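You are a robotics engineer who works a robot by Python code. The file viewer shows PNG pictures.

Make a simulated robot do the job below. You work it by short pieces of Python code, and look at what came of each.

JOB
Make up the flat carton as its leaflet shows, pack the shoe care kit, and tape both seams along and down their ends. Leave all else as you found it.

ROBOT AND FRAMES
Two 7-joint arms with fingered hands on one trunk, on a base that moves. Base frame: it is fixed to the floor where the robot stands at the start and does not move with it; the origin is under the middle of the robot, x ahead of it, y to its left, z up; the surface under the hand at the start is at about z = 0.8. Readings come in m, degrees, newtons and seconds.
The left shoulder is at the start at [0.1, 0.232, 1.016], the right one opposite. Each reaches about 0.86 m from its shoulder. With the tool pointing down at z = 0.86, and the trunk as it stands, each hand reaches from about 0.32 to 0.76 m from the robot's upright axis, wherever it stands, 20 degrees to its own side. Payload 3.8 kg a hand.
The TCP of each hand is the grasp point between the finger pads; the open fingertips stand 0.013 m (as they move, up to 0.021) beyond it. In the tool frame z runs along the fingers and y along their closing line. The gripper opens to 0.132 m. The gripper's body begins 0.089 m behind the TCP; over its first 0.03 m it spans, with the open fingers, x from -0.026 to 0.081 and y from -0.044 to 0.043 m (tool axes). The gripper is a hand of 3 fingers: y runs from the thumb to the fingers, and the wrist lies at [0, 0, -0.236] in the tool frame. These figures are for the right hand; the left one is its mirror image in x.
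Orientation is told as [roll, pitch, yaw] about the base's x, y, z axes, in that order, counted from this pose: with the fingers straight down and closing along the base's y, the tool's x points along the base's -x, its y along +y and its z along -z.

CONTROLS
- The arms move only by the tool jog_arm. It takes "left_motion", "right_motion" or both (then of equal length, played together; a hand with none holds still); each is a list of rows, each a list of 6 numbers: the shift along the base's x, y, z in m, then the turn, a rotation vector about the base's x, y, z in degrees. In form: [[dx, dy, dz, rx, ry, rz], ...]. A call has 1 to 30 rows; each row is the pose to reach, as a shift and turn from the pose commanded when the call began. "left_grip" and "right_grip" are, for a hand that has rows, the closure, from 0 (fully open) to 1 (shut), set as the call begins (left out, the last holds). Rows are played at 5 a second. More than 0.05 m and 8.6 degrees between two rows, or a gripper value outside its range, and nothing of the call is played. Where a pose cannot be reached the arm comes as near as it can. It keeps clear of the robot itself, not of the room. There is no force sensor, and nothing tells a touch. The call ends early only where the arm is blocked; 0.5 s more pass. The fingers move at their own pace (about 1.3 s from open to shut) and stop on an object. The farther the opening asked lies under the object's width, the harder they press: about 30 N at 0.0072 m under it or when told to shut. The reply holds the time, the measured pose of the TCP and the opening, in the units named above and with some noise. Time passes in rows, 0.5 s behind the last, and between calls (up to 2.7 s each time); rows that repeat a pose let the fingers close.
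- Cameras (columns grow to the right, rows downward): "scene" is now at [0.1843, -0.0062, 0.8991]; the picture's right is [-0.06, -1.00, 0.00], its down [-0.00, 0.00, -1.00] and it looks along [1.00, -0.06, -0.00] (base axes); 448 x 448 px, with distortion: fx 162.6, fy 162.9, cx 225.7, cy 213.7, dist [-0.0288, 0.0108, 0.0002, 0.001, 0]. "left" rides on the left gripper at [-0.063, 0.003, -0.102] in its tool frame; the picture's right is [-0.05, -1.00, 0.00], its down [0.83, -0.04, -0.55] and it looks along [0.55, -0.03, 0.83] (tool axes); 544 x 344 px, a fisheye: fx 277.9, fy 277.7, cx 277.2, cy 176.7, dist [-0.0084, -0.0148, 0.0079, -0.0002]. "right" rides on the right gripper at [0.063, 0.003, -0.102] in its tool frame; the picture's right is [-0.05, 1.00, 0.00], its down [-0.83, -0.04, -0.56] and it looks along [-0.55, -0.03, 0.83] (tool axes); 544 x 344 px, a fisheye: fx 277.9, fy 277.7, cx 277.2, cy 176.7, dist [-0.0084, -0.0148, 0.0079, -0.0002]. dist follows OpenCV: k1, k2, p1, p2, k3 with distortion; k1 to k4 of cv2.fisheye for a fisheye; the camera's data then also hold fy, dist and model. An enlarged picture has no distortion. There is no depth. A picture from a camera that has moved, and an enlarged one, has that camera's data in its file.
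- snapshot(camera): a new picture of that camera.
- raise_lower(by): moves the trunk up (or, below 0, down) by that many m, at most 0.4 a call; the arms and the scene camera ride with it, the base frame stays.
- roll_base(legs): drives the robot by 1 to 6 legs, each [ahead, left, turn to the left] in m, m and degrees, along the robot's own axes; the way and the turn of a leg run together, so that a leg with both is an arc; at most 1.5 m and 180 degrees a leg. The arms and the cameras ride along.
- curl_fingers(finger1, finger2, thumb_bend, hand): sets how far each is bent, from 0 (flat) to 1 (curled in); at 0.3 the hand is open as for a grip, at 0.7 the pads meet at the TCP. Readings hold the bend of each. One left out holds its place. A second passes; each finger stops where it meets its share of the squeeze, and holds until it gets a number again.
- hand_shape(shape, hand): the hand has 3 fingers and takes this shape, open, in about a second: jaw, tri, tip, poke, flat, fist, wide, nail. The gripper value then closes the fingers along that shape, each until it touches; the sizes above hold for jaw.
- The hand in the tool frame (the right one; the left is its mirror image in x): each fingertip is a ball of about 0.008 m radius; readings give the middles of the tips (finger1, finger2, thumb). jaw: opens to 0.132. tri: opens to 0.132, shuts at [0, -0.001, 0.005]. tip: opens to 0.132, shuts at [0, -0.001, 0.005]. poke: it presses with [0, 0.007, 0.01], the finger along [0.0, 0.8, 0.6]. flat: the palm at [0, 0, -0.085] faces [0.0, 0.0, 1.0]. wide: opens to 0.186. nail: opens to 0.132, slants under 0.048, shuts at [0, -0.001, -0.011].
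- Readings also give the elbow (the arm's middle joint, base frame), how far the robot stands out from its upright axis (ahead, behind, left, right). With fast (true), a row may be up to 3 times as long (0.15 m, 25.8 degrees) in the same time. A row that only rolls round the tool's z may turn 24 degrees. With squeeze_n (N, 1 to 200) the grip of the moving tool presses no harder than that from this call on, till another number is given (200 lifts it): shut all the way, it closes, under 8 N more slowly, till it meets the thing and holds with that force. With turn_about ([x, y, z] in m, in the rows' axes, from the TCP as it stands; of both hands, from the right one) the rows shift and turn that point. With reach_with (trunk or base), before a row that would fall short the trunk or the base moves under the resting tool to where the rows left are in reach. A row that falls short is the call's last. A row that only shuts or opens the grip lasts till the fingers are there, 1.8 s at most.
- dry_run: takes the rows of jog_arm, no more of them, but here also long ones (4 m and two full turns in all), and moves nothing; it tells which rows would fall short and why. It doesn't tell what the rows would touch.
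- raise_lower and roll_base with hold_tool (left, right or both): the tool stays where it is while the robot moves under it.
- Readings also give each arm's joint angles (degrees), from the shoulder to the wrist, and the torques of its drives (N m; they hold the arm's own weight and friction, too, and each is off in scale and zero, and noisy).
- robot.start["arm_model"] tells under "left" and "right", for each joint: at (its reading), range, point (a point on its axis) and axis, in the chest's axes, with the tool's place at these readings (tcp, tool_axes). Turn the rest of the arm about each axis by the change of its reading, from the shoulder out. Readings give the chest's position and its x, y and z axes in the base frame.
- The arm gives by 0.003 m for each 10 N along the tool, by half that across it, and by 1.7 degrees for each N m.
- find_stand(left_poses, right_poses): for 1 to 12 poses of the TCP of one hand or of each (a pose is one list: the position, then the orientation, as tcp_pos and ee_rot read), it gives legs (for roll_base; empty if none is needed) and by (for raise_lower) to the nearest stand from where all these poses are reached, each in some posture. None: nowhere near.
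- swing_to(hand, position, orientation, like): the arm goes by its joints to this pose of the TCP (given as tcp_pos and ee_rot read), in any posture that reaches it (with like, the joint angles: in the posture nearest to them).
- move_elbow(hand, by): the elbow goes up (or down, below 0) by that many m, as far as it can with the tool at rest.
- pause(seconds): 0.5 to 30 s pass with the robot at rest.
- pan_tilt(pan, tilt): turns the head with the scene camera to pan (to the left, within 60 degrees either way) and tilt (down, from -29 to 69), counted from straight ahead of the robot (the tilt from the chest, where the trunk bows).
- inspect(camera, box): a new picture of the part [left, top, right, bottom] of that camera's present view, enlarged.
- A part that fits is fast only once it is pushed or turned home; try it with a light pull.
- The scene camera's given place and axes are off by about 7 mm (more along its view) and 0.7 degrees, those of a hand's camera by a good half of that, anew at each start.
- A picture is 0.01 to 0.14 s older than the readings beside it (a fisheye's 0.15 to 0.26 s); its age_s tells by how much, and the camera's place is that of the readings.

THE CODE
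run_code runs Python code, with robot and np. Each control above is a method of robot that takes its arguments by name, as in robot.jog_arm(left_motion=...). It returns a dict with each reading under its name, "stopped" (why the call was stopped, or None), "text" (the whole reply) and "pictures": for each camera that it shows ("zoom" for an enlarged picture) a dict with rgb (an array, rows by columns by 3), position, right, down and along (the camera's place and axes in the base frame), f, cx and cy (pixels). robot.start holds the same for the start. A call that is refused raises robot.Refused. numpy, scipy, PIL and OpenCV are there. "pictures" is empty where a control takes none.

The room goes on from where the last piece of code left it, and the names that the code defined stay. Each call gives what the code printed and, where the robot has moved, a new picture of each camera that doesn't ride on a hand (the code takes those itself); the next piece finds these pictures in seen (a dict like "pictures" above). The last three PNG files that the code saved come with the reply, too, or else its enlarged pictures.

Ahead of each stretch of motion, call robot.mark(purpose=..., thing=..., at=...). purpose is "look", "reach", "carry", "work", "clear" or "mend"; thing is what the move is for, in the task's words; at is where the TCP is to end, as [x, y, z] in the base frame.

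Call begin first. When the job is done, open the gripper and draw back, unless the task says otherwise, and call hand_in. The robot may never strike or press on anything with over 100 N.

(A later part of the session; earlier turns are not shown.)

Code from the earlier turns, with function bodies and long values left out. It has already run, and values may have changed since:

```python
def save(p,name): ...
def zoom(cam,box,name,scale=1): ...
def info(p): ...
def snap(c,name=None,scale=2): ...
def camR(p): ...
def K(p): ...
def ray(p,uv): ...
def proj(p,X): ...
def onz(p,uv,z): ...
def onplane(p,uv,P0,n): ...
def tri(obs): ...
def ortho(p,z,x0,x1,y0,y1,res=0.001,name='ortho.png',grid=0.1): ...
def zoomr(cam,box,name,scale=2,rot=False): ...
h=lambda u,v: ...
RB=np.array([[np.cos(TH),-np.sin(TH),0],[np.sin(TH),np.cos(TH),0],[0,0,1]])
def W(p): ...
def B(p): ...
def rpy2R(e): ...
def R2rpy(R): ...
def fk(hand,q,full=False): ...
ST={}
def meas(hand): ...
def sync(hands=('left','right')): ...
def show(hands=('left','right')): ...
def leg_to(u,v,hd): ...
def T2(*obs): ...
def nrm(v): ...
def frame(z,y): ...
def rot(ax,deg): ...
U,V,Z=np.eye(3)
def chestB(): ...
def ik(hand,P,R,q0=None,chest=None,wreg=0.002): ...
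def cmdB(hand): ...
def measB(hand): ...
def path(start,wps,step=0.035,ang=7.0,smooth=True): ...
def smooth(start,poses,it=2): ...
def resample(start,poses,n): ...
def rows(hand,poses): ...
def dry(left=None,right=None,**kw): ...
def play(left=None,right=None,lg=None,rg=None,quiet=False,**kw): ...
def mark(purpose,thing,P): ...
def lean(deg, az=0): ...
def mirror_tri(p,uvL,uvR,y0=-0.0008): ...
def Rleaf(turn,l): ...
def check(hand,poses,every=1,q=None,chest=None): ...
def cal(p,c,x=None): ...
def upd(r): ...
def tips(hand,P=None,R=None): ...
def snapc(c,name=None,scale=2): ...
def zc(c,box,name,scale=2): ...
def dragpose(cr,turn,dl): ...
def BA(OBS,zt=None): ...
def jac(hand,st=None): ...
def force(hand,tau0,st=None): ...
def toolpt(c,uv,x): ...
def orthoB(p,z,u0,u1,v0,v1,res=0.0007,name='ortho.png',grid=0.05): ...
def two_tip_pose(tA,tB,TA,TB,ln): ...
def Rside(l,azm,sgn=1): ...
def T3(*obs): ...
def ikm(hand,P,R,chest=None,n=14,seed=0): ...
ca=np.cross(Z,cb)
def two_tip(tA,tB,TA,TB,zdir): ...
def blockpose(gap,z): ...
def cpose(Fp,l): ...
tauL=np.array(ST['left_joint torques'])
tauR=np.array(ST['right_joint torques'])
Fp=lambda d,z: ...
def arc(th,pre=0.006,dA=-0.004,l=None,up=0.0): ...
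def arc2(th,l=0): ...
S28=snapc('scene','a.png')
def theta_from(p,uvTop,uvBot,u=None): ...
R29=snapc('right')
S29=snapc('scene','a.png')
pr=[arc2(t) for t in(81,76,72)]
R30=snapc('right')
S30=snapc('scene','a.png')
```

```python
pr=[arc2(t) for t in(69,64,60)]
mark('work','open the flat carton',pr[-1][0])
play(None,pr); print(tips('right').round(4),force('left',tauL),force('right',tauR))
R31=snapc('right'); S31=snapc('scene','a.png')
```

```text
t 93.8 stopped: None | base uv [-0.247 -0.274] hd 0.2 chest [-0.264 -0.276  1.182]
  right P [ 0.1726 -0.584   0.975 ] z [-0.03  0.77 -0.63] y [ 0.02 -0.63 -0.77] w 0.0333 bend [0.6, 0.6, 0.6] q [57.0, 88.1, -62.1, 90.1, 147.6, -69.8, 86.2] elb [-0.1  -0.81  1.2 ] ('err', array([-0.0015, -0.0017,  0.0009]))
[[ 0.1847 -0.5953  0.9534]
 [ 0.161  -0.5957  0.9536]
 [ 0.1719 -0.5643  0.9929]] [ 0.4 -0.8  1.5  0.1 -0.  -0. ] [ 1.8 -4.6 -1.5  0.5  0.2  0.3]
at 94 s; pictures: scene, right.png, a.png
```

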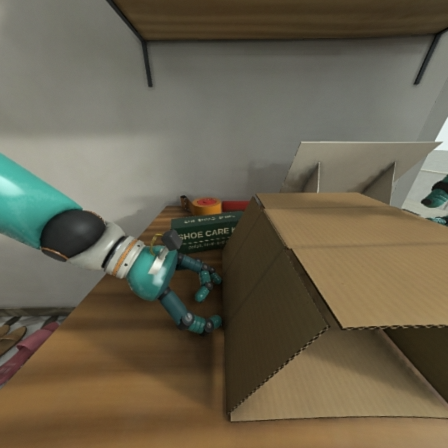

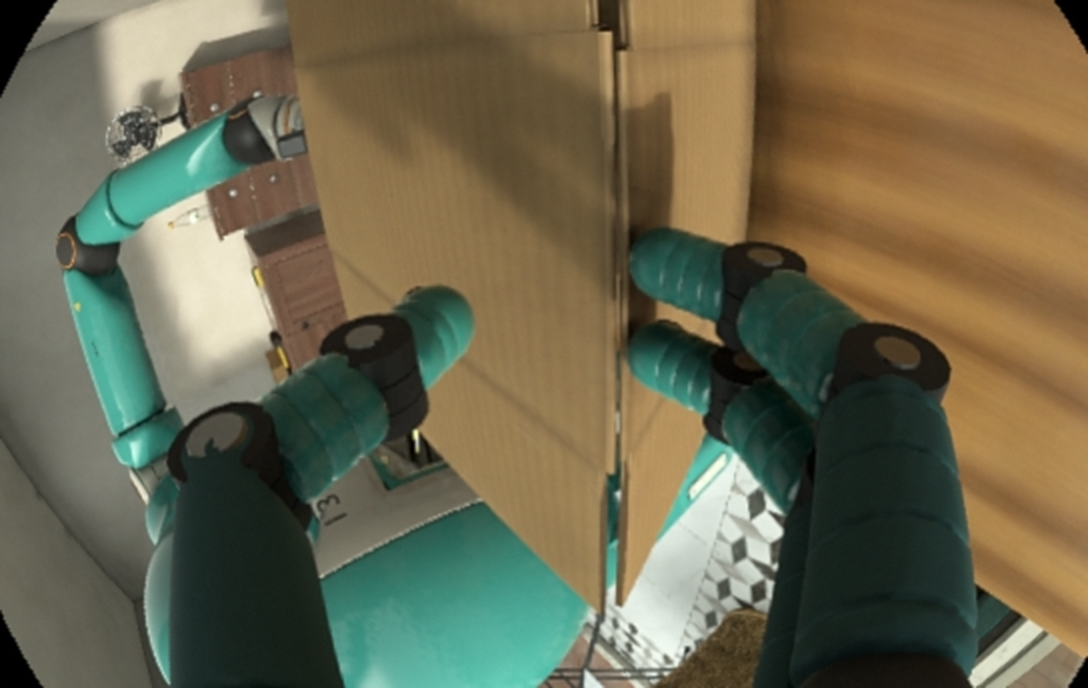

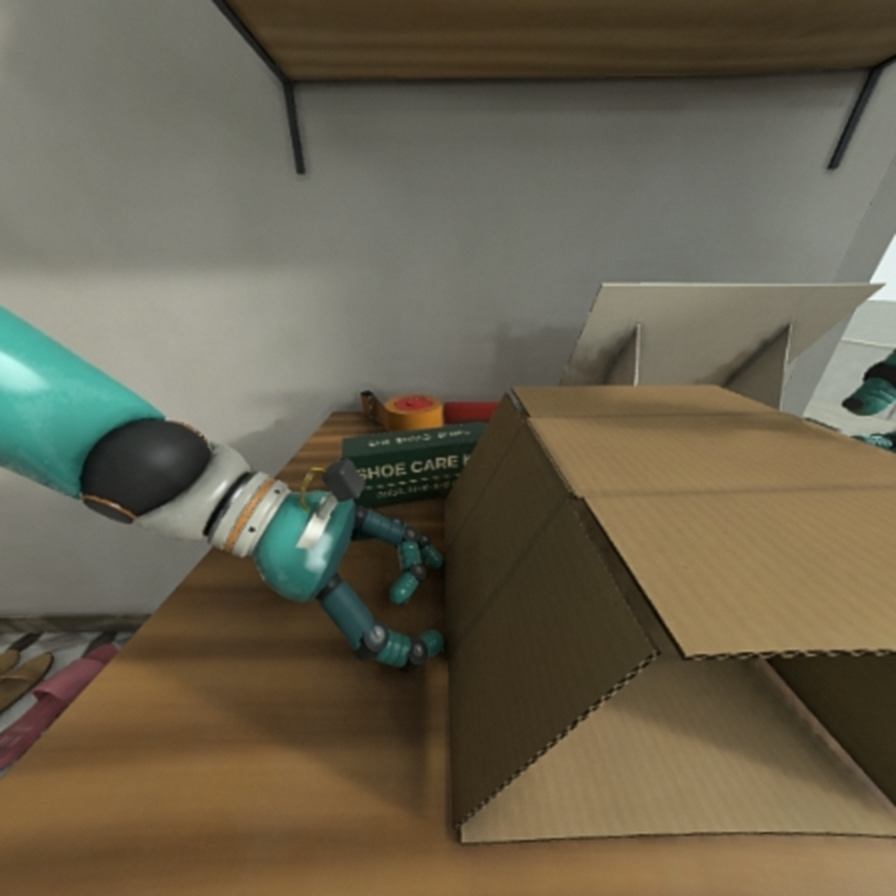

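```python
print(theta_from(S31,(657,653),(457,826)))
for Rp,f_,n_ in((R31,(612,31),(611,474)),(R30,(619,36),(617,470)),(R29,(616,36),(616,466))):
    d1=ray(Rp,[h(*f_)])[0]; d2=ray(Rp,[h(*n_)])[0]; o=Rp['position']; a=RB@ca
    s=np.linalg.lstsq(np.c_[d1,-d2],a*0.1113,rcond=None)[0]; print(B(o+d1*s[0]).round(4),B(o+d2*s[1]).round(4))
print('far corner',T3((R31,(612,31)),(S31,(790,414))))
L31=snapc('left'); Z31=zc('scene',[215,180,448,430],'a.png')
```

```text
(array([[ 0.025, -0.343,  0.96 ],
       [ 0.025, -0.277,  0.81 ]]), np.float64(66.3))
[ 0.2316 -0.5854  0.9604] [ 0.1203 -0.5883  0.9613]
[ 0.2299 -0.5517  0.9719] [ 0.1186 -0.5549  0.9725]
[ 0.2292 -0.5166  0.979 ] [ 0.118  -0.52    0.9794]
far corner (array([ 0.2319, -0.5851,  0.9606]), 0.0005)
at 94 s; pictures: left.png, a.png
```

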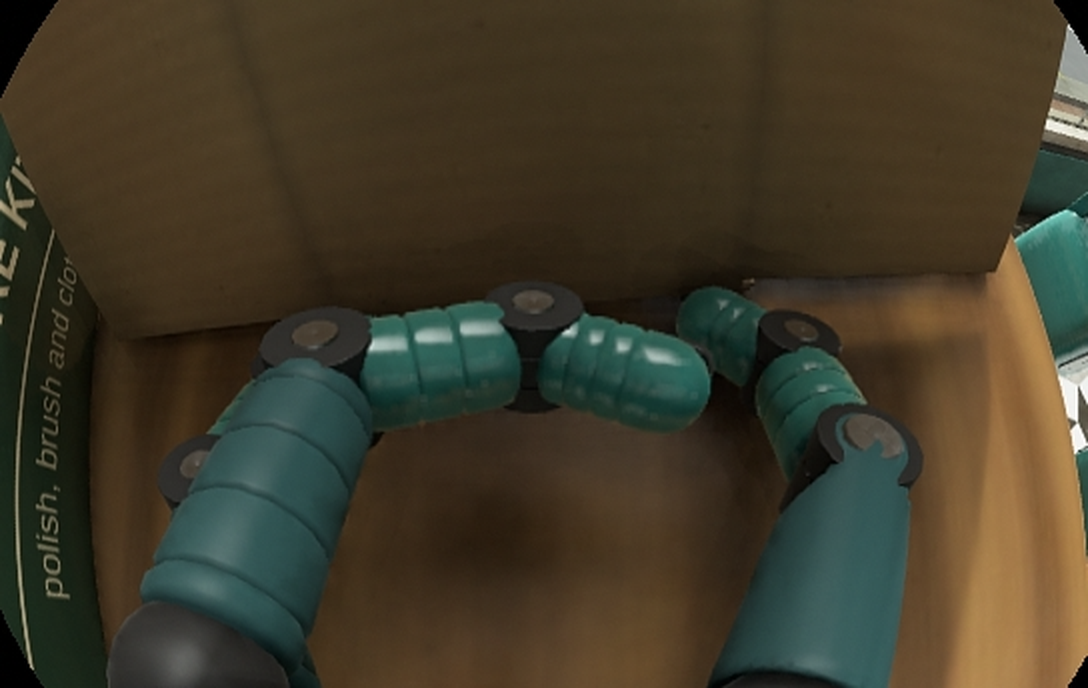

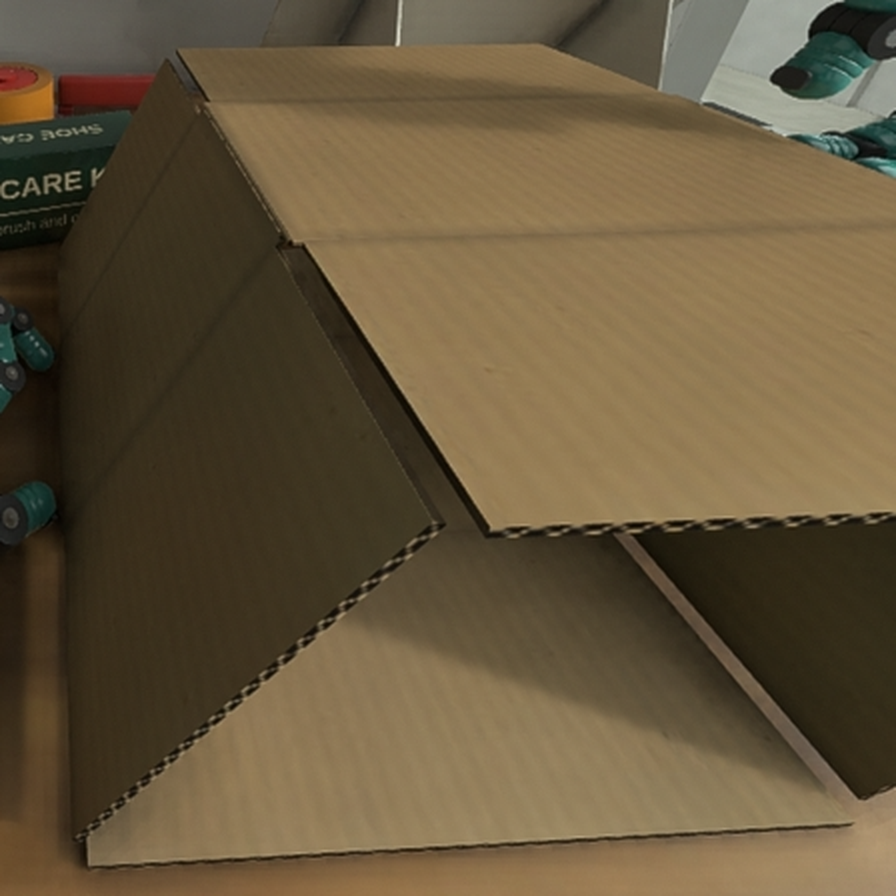

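```python
fr=np.array(ST['right_fingertips']); tF=(fr[0]+fr[1])/2; tT=fr[2]; Dv=np.linalg.norm(tF-tT); print(Dv)
cb=nrm([0.028,-1,0]); ca=np.cross(Z,cb)
def vpose(th,du=0,pre=0.0):
    t=np.radians(th); rad=cb*np.cos(t)+Z*np.sin(t)
    Ci=np.array([0.174+du,-0.518,0.8025])+(0.170-pre)*rad
    bi=nrm(-cb-rad); re=0.011; s=(Dv/2-re*np.cos(t/2))/np.sin(t/2); M=Ci+bi*(s*np.cos(t/2)-re*np.sin(t/2))
    y=np.cross(ca,bi); y=y if y@cb>0 else -y
    R=frame(bi,y); return (M-R@((tF+tT)/2),R)
Pl0,Rl0=cmdB('left')
ths=[67,68,71,77,84,91,97,102,106,110,115,120,125,130,135,138,140]
pr=[];pl=[]
for i,t in enumerate(ths):
    du=-0.018*np.clip((t-75)/25,0,1); pre=np.interp(t,[67,68,90,102],[-0.012,-0.001,0.001,0.0025])
    pr.append(vpose(t,du,pre))
    k=np.interp(t,[101,106,110,115,120,125,130,135,140],[0,0.02,0.045,0.075,0.105,0.13,0.15,0.16,0.165])
    pl.append((Pl0+[du-0.1*k,k,min(0.02,0.3*k)],Rl0))
print(cmdB('right')[0],pr[0][0],pr[1][0],pr[0][1][:,2])
check('right',pr,4); r=dry(pl,pr)
if 'every row is in reach' in r['text']:
    mark('work','open the flat carton',pr[-1][0])
    play(pl[:8],pr[:8]); print(tips('right').round(4),force('left',tauL),force('right',tauR))
    R32=snapc('right')
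```

```text
0.05020659817195345
[ 0.1740795  -0.58232291  0.97410622] [ 0.17576421 -0.5783278   0.96147126] [ 0.17557931 -0.5717242   0.95264655] [-0.02333966  0.83355913 -0.55193699]
0 [ 0.176 -0.578  0.961] {'q': array([ 53.,  85., -61.,  87., 153., -70.,  81.]), 'ep': 0.0, 'er': 0.0, 'elb': array([-0.1 , -0.81,  1.18]), 'wr': array([ 0.18, -0.78,  1.09])}
4 [ 0.168 -0.531  0.965] {'q': array([ 59.,  87., -63., 100., 141., -61.,  96.]), 'ep': 0.0, 'er': 0.0, 'elb': array([-0.1 , -0.81,  1.2 ]), 'wr': array([ 0.17, -0.71,  1.12])}
8 [ 0.155 -0.472  0.962] {'q': array([ 69.,  83., -68., 112., 123., -56., 120.]), 'ep': 0.0, 'er': 0.0, 'elb': array([-0.07, -0.8 ,  1.21]), 'wr': array([ 0.16, -0.61,  1.15])}
12 [ 0.153 -0.425  0.942] {'q': array([ 77.,  74., -73., 116., 106., -57., 140.]), 'ep': 0.0, 'er': 0.0, 'elb': array([-0.02, -0.77,  1.21]), 'wr': array([ 0.16, -0.53,  1.15])}
16 [ 0.153 -0.393  0.916] {'q': array([ 81.,  65., -78., 115.,  96., -61., 153.]), 'ep': 0.0, 'er': 0.0, 'elb': array([ 0.02, -0.73,  1.2 ]), 'wr': array([ 0.15, -0.47,  1.14])}
every row is in reach
left fingertips at the last pose, as now bent (base frame): [[0.441, 0.131, 0.864], [0.509, 0.117, 0.83], [0.426, 0.104, 0.83]]
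right fingertips at the last pose, as now bent (base frame): [[0.545, -0.201, 0.904], [0.521, -0.205, 0.904], [0.526, -0.157, 0.922]]
t 96.0 stopped: None | base uv [-0.247 -0.275] hd 0.2 chest [-0.264 -0.276  1.182]
  left P [ 0.1428 -0.255   0.8183] z [ 0.03 -0.83 -0.56] y [ 0.99 -0.04  0.12] w 0.031 bend [0.95, 0.5, 0.36] q [89.7, 49.4, -123.5, 102.4, -132.5, -19.4, -75.7] elb [0.06 0.11 1.18] ('err', array([-0.0013, -0.0006, -0.    ]))
  right P [ 0.1555 -0.4812  0.9679] z [-0.02  0.63 -0.78] y [ 0.03 -0.78 -0.63] w 0.0339 bend [0.6, 0.6, 0.6] q [69.3, 85.3, -68.8, 111.0, 127.0, -55.3, 115.4] elb [-0.07 -0.8   1.22] ('err', array([0.0004, 0.0017, 0.0038]))
[[ 0.1677 -0.4967  0.9492]
 [ 0.144  -0.497   0.9492]
 [ 0.1548 -0.4584  0.9814]] [ 1.  -2.1 -0.2  0.2 -0.  -0. ] [ 1.5 -8.4  3.7  0.6  0.3  0.1]
at 96 s; pictures: scene, right.png
```

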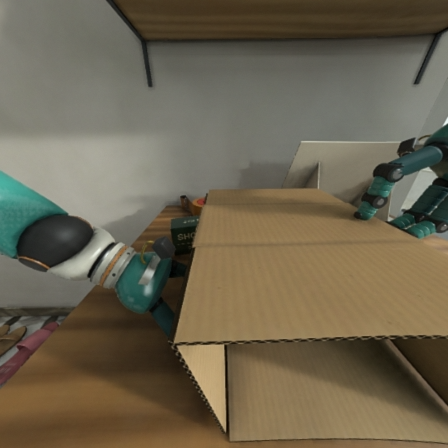

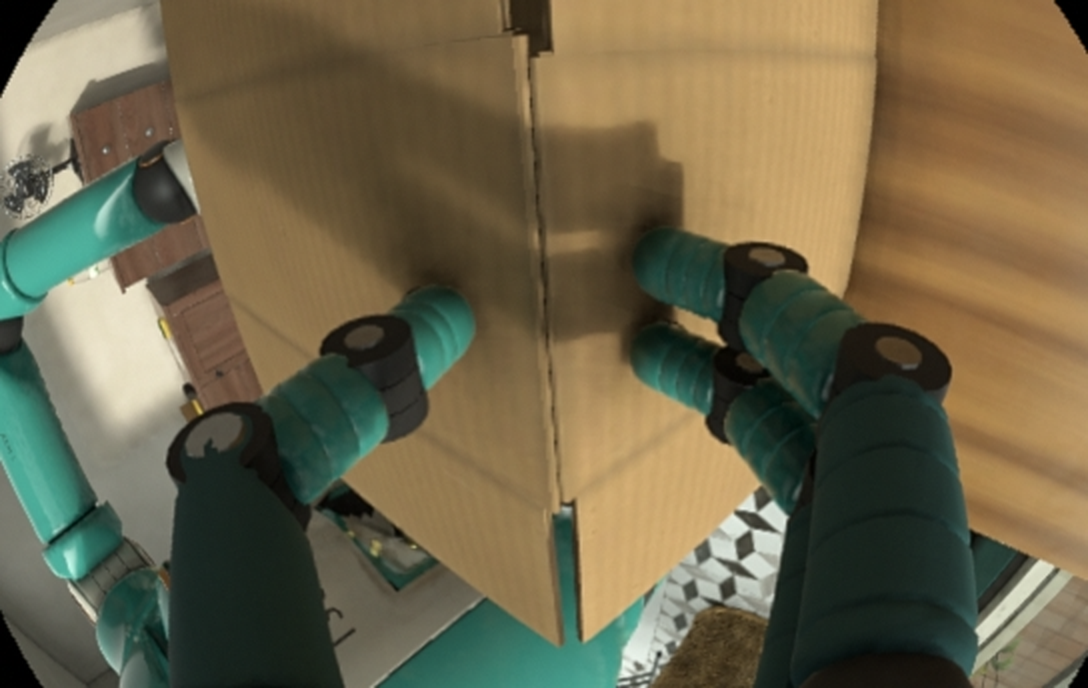

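```python
play(pl[8:],pr[8:]); print(tips('right').round(4),force('right',tauR))
R33=snapc('right'); S33=snapc('scene','a.png')
```

```text
t 99.0 stopped: None | base uv [-0.247 -0.274] hd 0.2 chest [-0.266 -0.277  1.182]
  left P [ 0.1289 -0.0922  0.8379] z [ 0.03 -0.83 -0.56] y [ 0.99 -0.04  0.12] w 0.0311 bend [0.95, 0.5, 0.36] q [95.8, 65.5, -140.9, 101.6, -146.0, -39.0, -71.7] elb [0.01 0.18 1.24] ('err', array([0.0009, 0.0012, 0.0008]))
  right P [ 0.154  -0.3925  0.929 ] z [-0.    0.37 -0.93] y [ 0.03 -0.93 -0.37] w 0.0334 bend [0.6, 0.6, 0.59] q [83.4, 66.6, -79.5, 115.3, 98.7, -58.8, 151.2] elb [ 0.01 -0.73  1.21] ('err', array([0.0014, 0.0007, 0.0128]))
[[ 0.1665 -0.4129  0.916 ]
 [ 0.1428 -0.4132  0.9157]
 [ 0.1525 -0.3626  0.934 ]] [  1.9 -16.5  25.1   1.8   0.6   0.1]
at 99 s; pictures: scene, right.png, a.png
```

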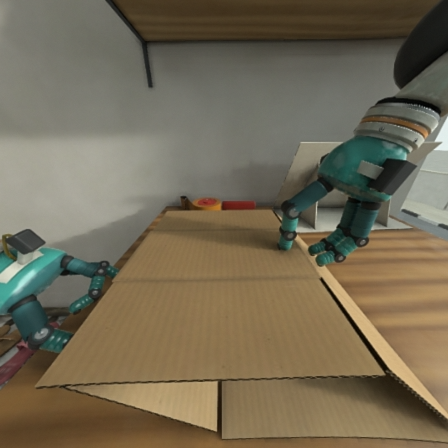

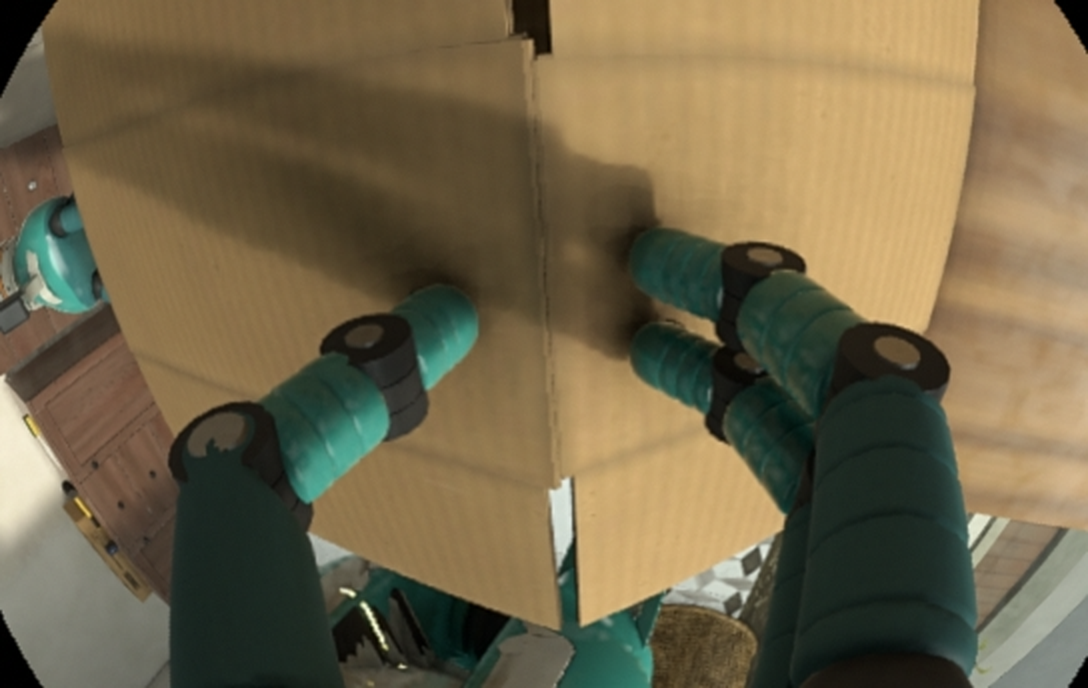

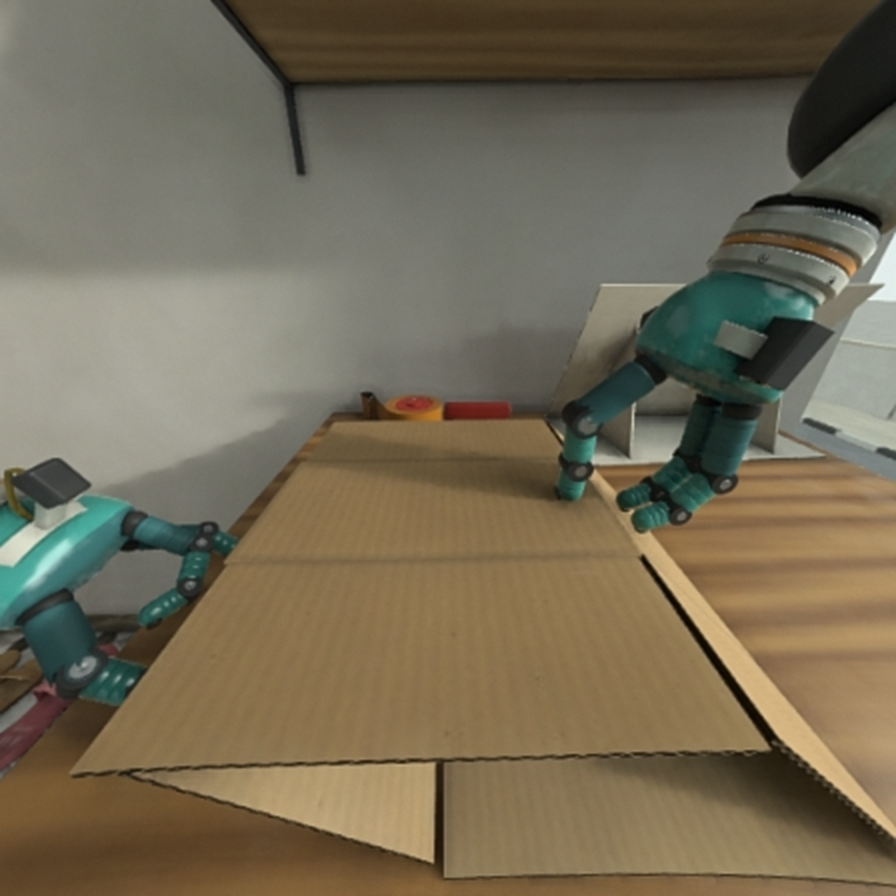

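```python
print(theta_from(S33,(128,772),(434,861),u=0.008))
pr=[vpose(t,-0.018,p) for t,p in((137,0),(132,-0.001),(125,-0.002),(117,-0.003),(109,-0.003),(101,-0.003),(94,-0.003),(88,-0.003),(84,-0.003))]
mark('work','open the flat carton',pr[-1][0])
play(None,pr); print(tips('right').round(4),force('right',tauR))
R34=snapc('right'); S34=snapc('scene','a.png')
```

```text
(array([[ 0.008, -0.166,  0.923],
       [ 0.008, -0.267,  0.836]]), np.float64(139.0))
t 102.2 stopped: None | base uv [-0.247 -0.274] hd 0.2 chest [-0.264 -0.275  1.181]
  right P [ 0.1569 -0.5314  0.9708] z [-0.02  0.74 -0.67] y [ 0.02 -0.67 -0.74] w 0.0326 bend [0.6, 0.6, 0.6] q [58.9, 88.9, -63.4, 102.3, 142.1, -60.1, 95.3] elb [-0.1  -0.82  1.21] ('err', array([0.0004, 0.0001, 0.0019]))
[[ 0.169  -0.5438  0.9499]
 [ 0.1453 -0.5442  0.95  ]
 [ 0.1568 -0.5121  0.9863]] [ 2.2 -4.7 -0.5  0.3  0.5  0.4]
at 102 s; pictures: scene, right.png, a.png
```

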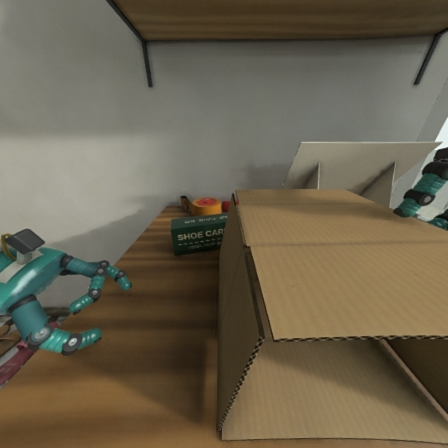

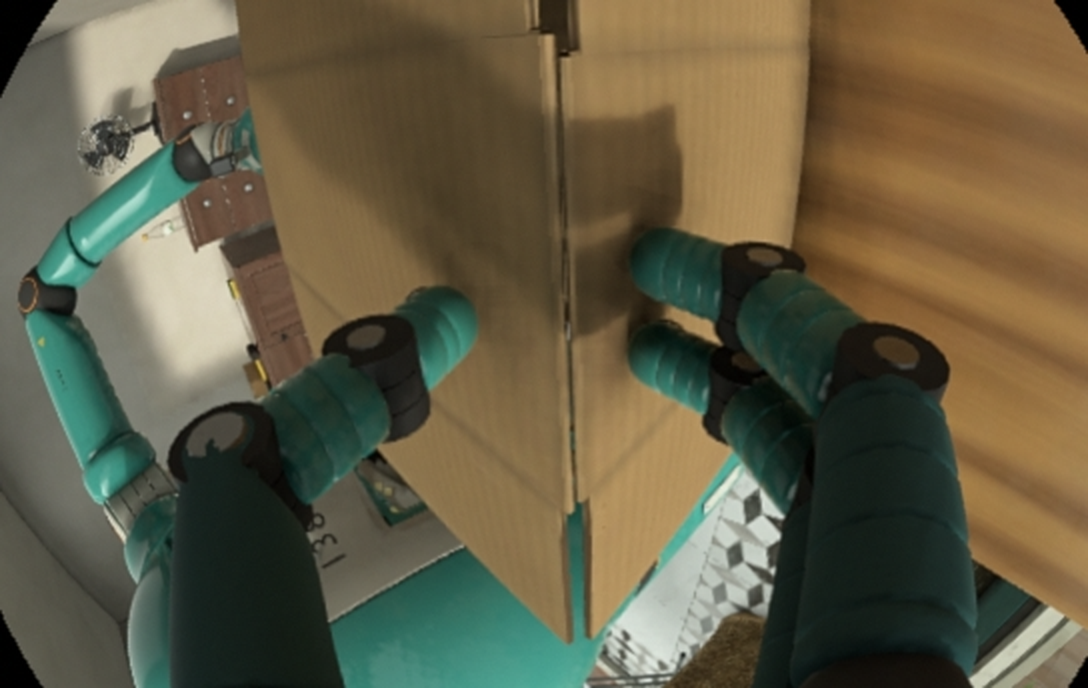

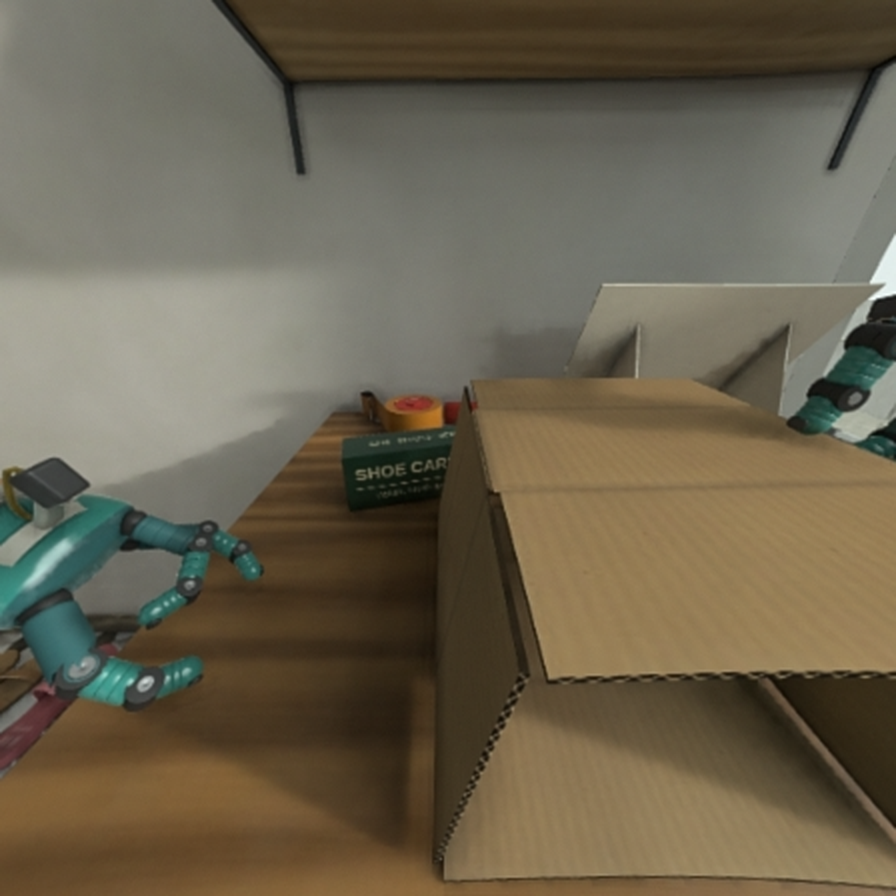

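```python
print(theta_from(S34,(524,677),(439,866),u=0.008))
pr=[vpose(t,-0.018,p) for t,p in((81,-0.003),(77,-0.003),(74,-0.003))]
mark('clear','flat carton',pr[-1][0])
play(None,pr); print(tips('right').round(4),force('right',tauR))
R35=snapc('right'); S35=snapc('scene','a.png')
```

```text
(array([[ 0.008, -0.294,  0.98 ],
       [ 0.008, -0.269,  0.833]]), np.float64(80.4))
t 103.1 stopped: None | base uv [-0.247 -0.274] hd 0.2 chest [-0.264 -0.275  1.181]
  right P [ 0.1572 -0.5564  0.9632] z [-0.02  0.8  -0.6 ] y [ 0.02 -0.6  -0.8 ] w 0.0328 bend [0.6, 0.6, 0.6] q [55.7, 89.4, -64.3, 96.5, 150.3, -63.1, 84.8] elb [-0.11 -0.82  1.2 ] ('err', array([0.0001, 0.0014, 0.0018]))
[[ 0.1694 -0.5669  0.9413]
 [ 0.1457 -0.5672  0.9413]
 [ 0.1572 -0.5385  0.9804]] [ 2.4 -3.  -1.5  0.3  0.4  0.5]
at 103 s; pictures: scene, right.png, a.png
```

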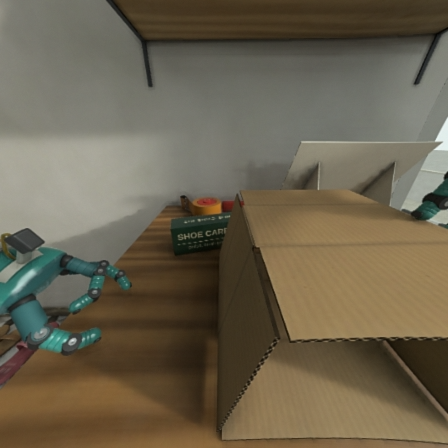

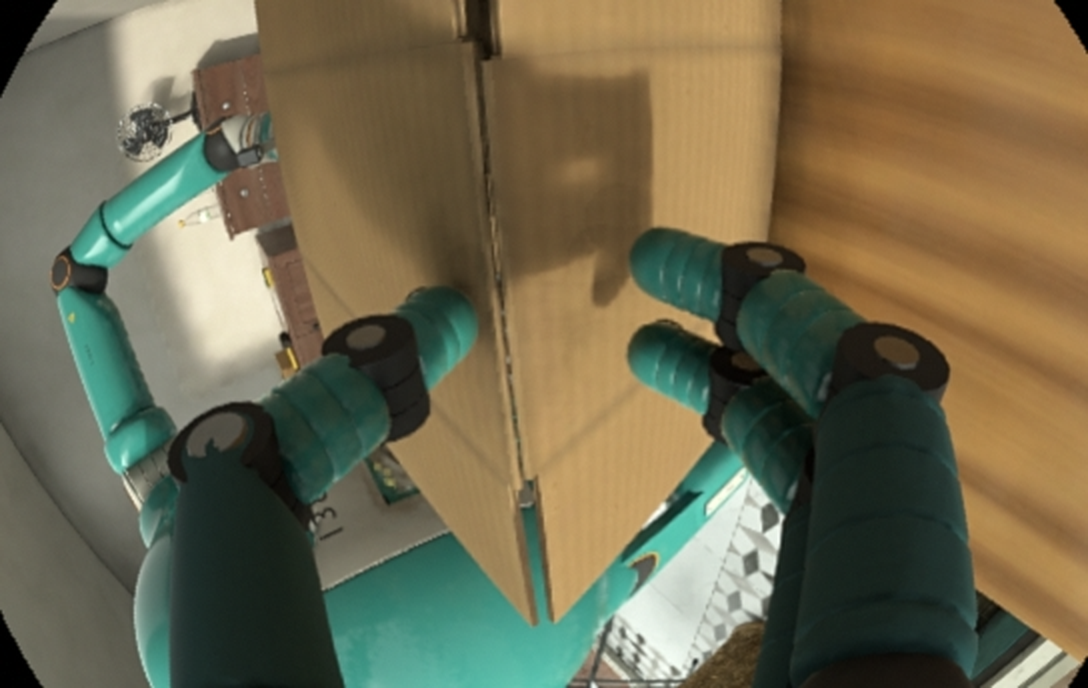

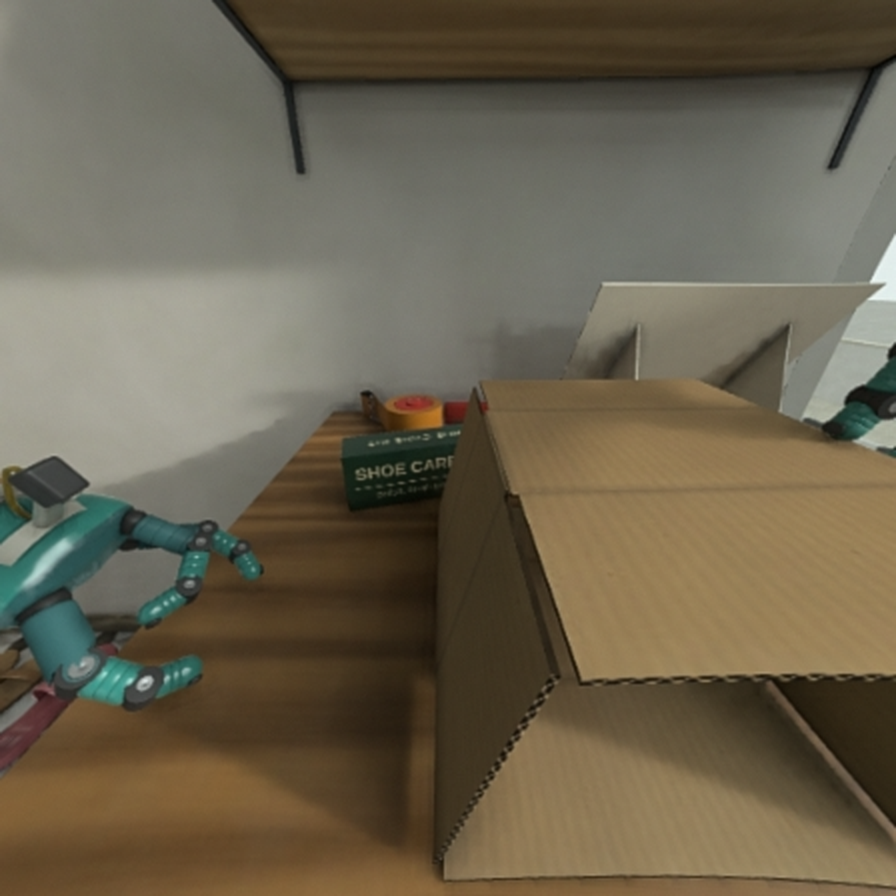

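```python
print(theta_from(S35,(555,679),(439,866),u=0.008))
def vpose(th,du=0,pre=0.0,v0=-0.511):
    t=np.radians(th); rad=cb*np.cos(t)+Z*np.sin(t)
    Ci=np.array([0.174+du,v0,0.8025])+(0.170-pre)*rad
    bi=nrm(-cb-rad); re=0.011; s=(Dv/2-re*np.cos(t/2))/np.sin(t/2); M=Ci+bi*(s*np.cos(t/2)-re*np.sin(t/2))
    y=np.cross(ca,bi); y=y if y@cb>0 else -y
    R=frame(bi,y); return (M-R@((tF+tT)/2),R)
ths=[78,84,91,98,105,112,119,126,133,139,145,149,152]
pr=[vpose(t,-0.018-0.008*np.clip((t-90)/25,0,1),np.interp(t,[78,91,120,140],[-0.001,0.002,0.0025,0.0]),np.interp(t,[100,140],[-0.511,-0.509])) for t in ths]
Pl0,Rl0=cmdB('left')
pl=resample(cmdB('left'),path(cmdB('left'),[([0.14,-0.06,0.875],Rside(72,-90))]),len(pr))
check('right',pr,4); r=dry(pl,pr)
if 'every row is in reach' in r['text']:
    mark('work','open the flat carton',pr[-1][0])
    play(pl,pr,lg=0.5); print(tips('right').round(4),force('right',tauR))
    R36=snapc('right'); S36=snapc('scene','a.png')
```

```text
(array([[ 0.008, -0.302,  0.978],
       [ 0.008, -0.269,  0.832]]), np.float64(77.3))
0 [ 0.157 -0.54   0.963] {'q': array([ 58.,  89., -65., 100., 147., -61.,  89.]), 'ep': 0.0, 'er': 0.0, 'elb': array([-0.11, -0.82,  1.2 ]), 'wr': array([ 0.16, -0.72,  1.11])}
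4 [ 0.15  -0.468  0.963] {'q': array([ 71.,  84., -71., 113., 124., -54., 120.]), 'ep': 0.0, 'er': 0.0, 'elb': array([-0.07, -0.8 ,  1.22]), 'wr': array([ 0.15, -0.61,  1.15])}
8 [ 0.145 -0.397  0.931] {'q': array([ 82.,  70., -79., 118., 100., -57., 150.]), 'ep': 0.0, 'er': 0.0, 'elb': array([ 0.  , -0.75,  1.21]), 'wr': array([ 0.15, -0.49,  1.15])}
12 [ 0.144 -0.362  0.891] {'q': array([ 86.,  57., -84., 115.,  89., -62., 163.]), 'ep': 0.0, 'er': 0.0, 'elb': array([ 0.05, -0.69,  1.2 ]), 'wr': array([ 0.15, -0.42,  1.12])}
every row is in reach
left fingertips at the last pose, as now bent (base frame): [[0.45, 0.172, 0.897], [0.515, 0.15, 0.862], [0.433, 0.136, 0.874]]
right fingertips at the last pose, as now bent (base frame): [[0.533, -0.173, 0.881], [0.509, -0.177, 0.881], [0.513, -0.128, 0.894]]
STOPPED stopped in row 12 (right hand): the arm was blocked; the commanded pose is now the measured one
time_s: 106.0
left_tcp_pos: [0.4761, 0.1406, 0.8739]
left_ee_rot: [5.2, -69.2, -87.4]
left_gripper_width: 0.0666
left_shape: jaw
left_bend: [0.5, 0.5, 0.5]
left_fingertips: [[-0.0122, 0.0407, 0.0048], [0.0121, 0.0411, 0.0048], [-0.0001, -0.0418, 0.005]]
left_joint angles: [90.5, 68.0, -138.1, 91.4, -147.8, -59.3, -64.5]
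left_joint torques: [18.02, 6.16, 3.3, -1.75, 0.25, -1.03, -0.08]
left_elbow: [0.3002, 0.3796, 1.2208]
right_tcp_pos: [0.5247, -0.1696, 0.9317]
right_ee_rot: [-19.1, 1.2, -171.0]
right_gripper_width: 0.0314
right_shape: jaw
right_bend: [0.6, 0.61, 0.61]
right_fingertips: [[0.01
t 106.0 stopped: stopped in row 12 (right hand): the arm was blocked; the commanded pose is now the measured one | base uv [-0.246 -0.274] hd 0.2 chest [-0.264 -0.275  1.182]
  left P [ 0.1409 -0.0651  0.8739] z [ 0.01 -0.94 -0.35] y [1.   0.   0.03] w 0.0666 bend [0.5, 0.5, 0.5] q [90.5, 68.0, -138.1, 91.4, -147.8, -59.3, -64.5] elb [-0.    0.19  1.22] ('err', array([ 0.0009, -0.0051, -0.0011]))
  right P [ 0.1491 -0.379   0.9317] z [ 0.01  0.33 -0.94] y [ 0.03 -0.94 -0.33] w 0.0314 bend [0.6, 0.61, 0.61] q [85.5, 64.0, -80.3, 116.9, 95.5, -60.3, 157.1] elb [ 0.03 -0.72  1.22] ('err', array([ 0.0052, -0.0166,  0.0406]))
[[ 0.1617 -0.3999  0.9197]
 [ 0.138  -0.4001  0.9192]
 [ 0.148  -0.3536  0.9359]] [  1.9 -11.7   5.6   1.5   0.5   0.1]
at 106 s; pictures: scene, right.png, a.png
```

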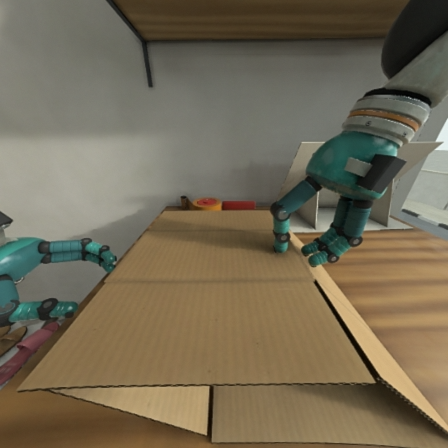

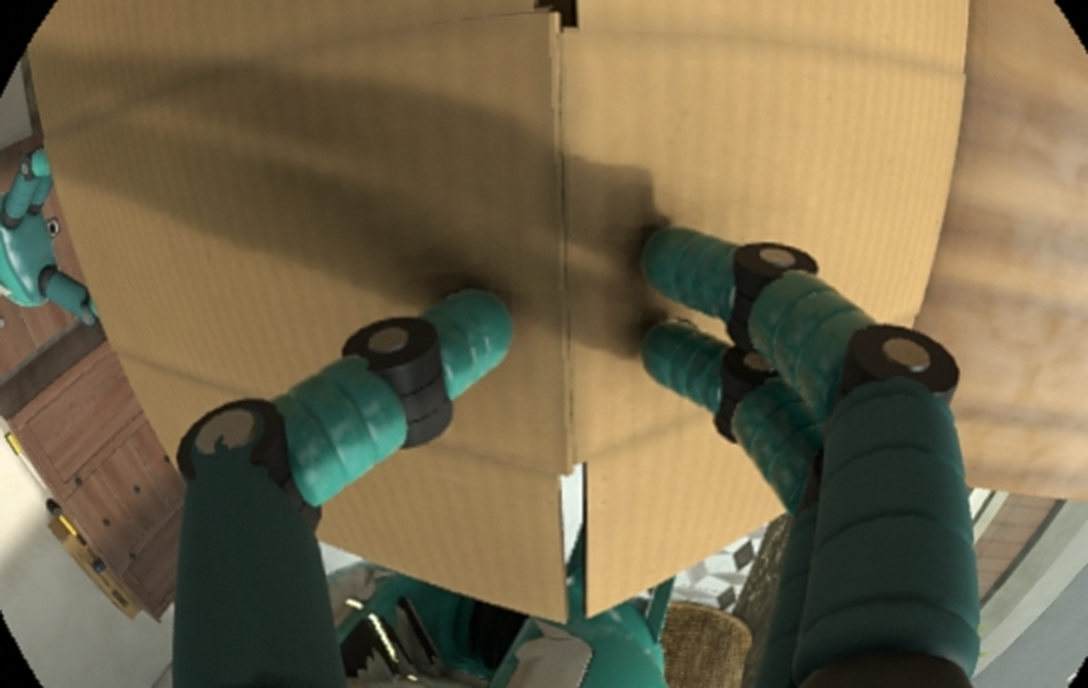

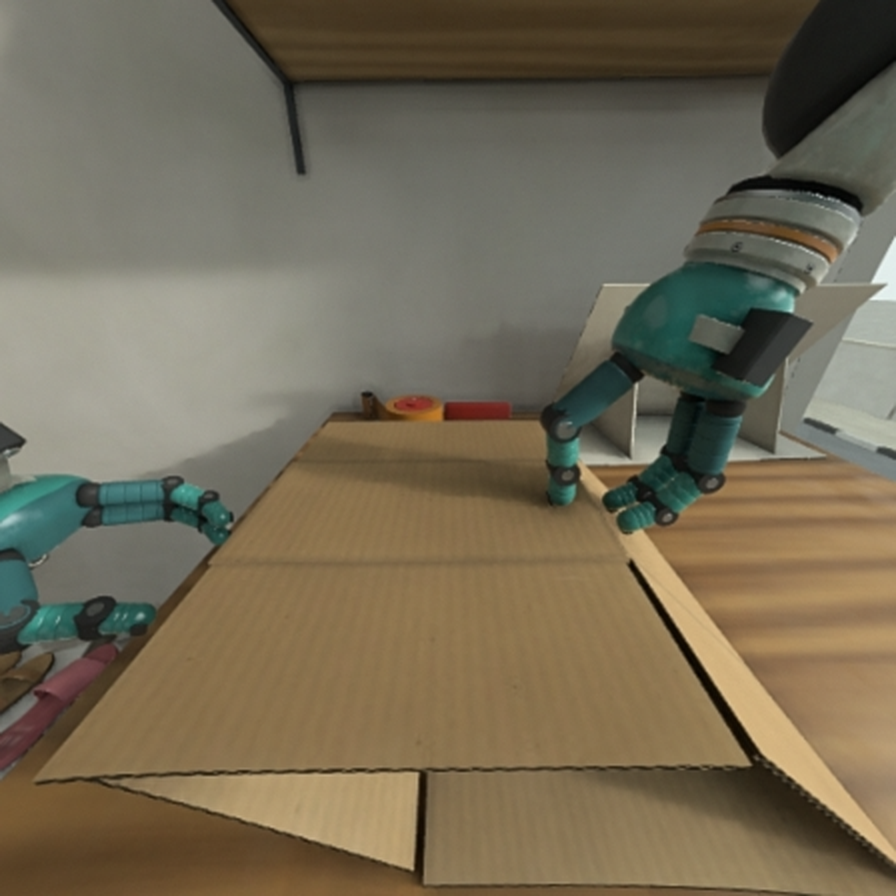

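```python
sync()
_play=play
def play(*a,**k):
    r=_play(*a,**k)
    if r['stopped']: sync()
    return r
mark('work','open the flat carton',cmdB('right')[0])
upd(robot.pause(seconds=4))
pr=[vpose(t,-0.026,p,-0.502) for t,p in((131,-0.003),(125,-0.003),(117,-0.003),(109,-0.004),(101,-0.004),(94,-0.004),(88,-0.004),(83,-0.006),(79,-0.012))]
print(cmdB('right')[0],pr[0][0])
mark('clear','flat carton',pr[-1][0])
play(None,pr); print(tips('right').round(4),force('right',tauR))
R37=snapc('right'); S37=snapc('scene','a.png')
```

```text
[ 0.14913321 -0.37896403  0.9317    ] [ 0.14498626 -0.39168686  0.93706979]
t 112.9 stopped: None | base uv [-0.247 -0.274] hd 0.2 chest [-0.265 -0.276  1.183]
  right P [ 0.1484 -0.5305  0.9747] z [-0.02  0.77 -0.64] y [ 0.02 -0.64 -0.77] w 0.0331 bend [0.6, 0.6, 0.6] q [56.1, 89.6, -62.1, 103.1, 145.0, -59.5, 93.0] elb [-0.11 -0.82  1.21] ('err', array([-0.0005,  0.0001,  0.0001]))
[[ 0.1609 -0.5425  0.9522]
 [ 0.1368 -0.5423  0.9513]
 [ 0.1478 -0.5117  0.9919]] [ 2.6 -4.7 -0.4  0.3  0.5  0.5]
at 113 s; pictures: scene, right.png, a.png
```

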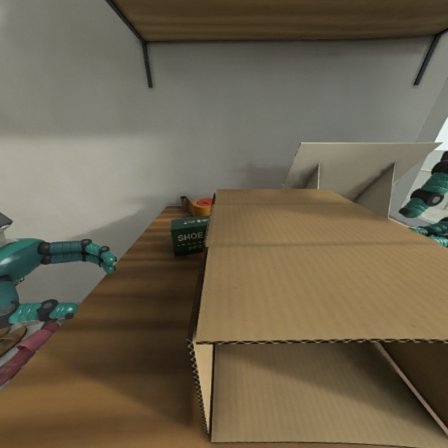

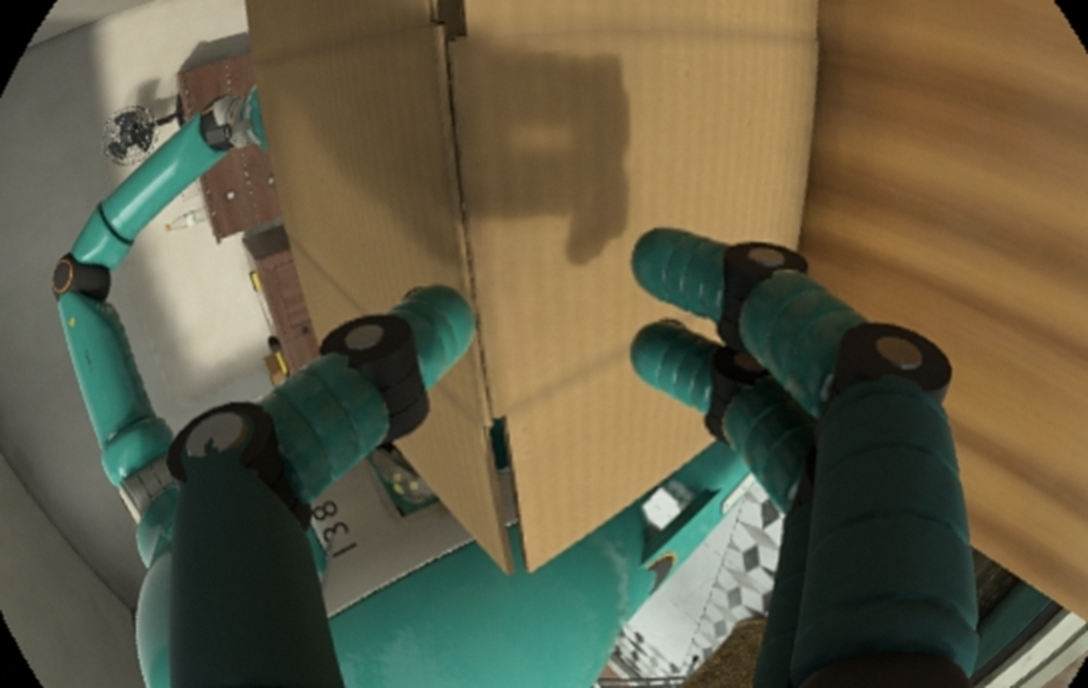

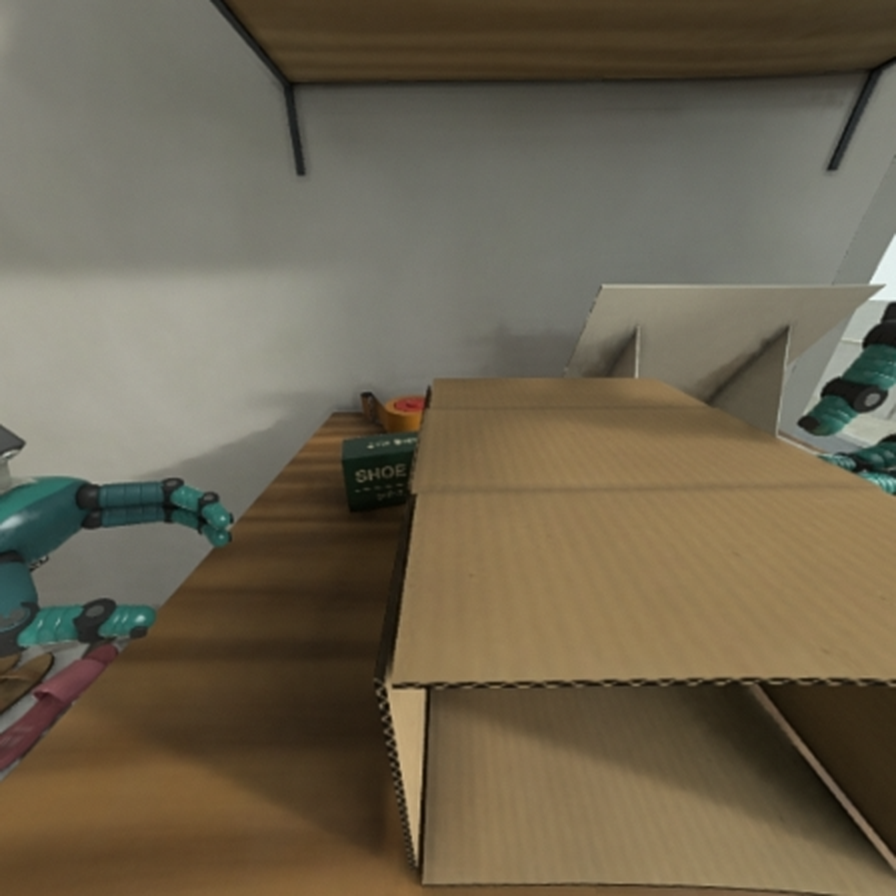

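```python
print(theta_from(S37,(378,682),(415,866),u=0.003))
L37=snapc('left'); R37=snapc('right'); Z37=zc('scene',[180,180,448,448],'a.png')
```

```text
(array([[ 0.003, -0.258,  0.989],
       [ 0.003, -0.26 ,  0.859]]), np.float64(91.0))
at 113 s; pictures: left.png, right.png, a.png
```

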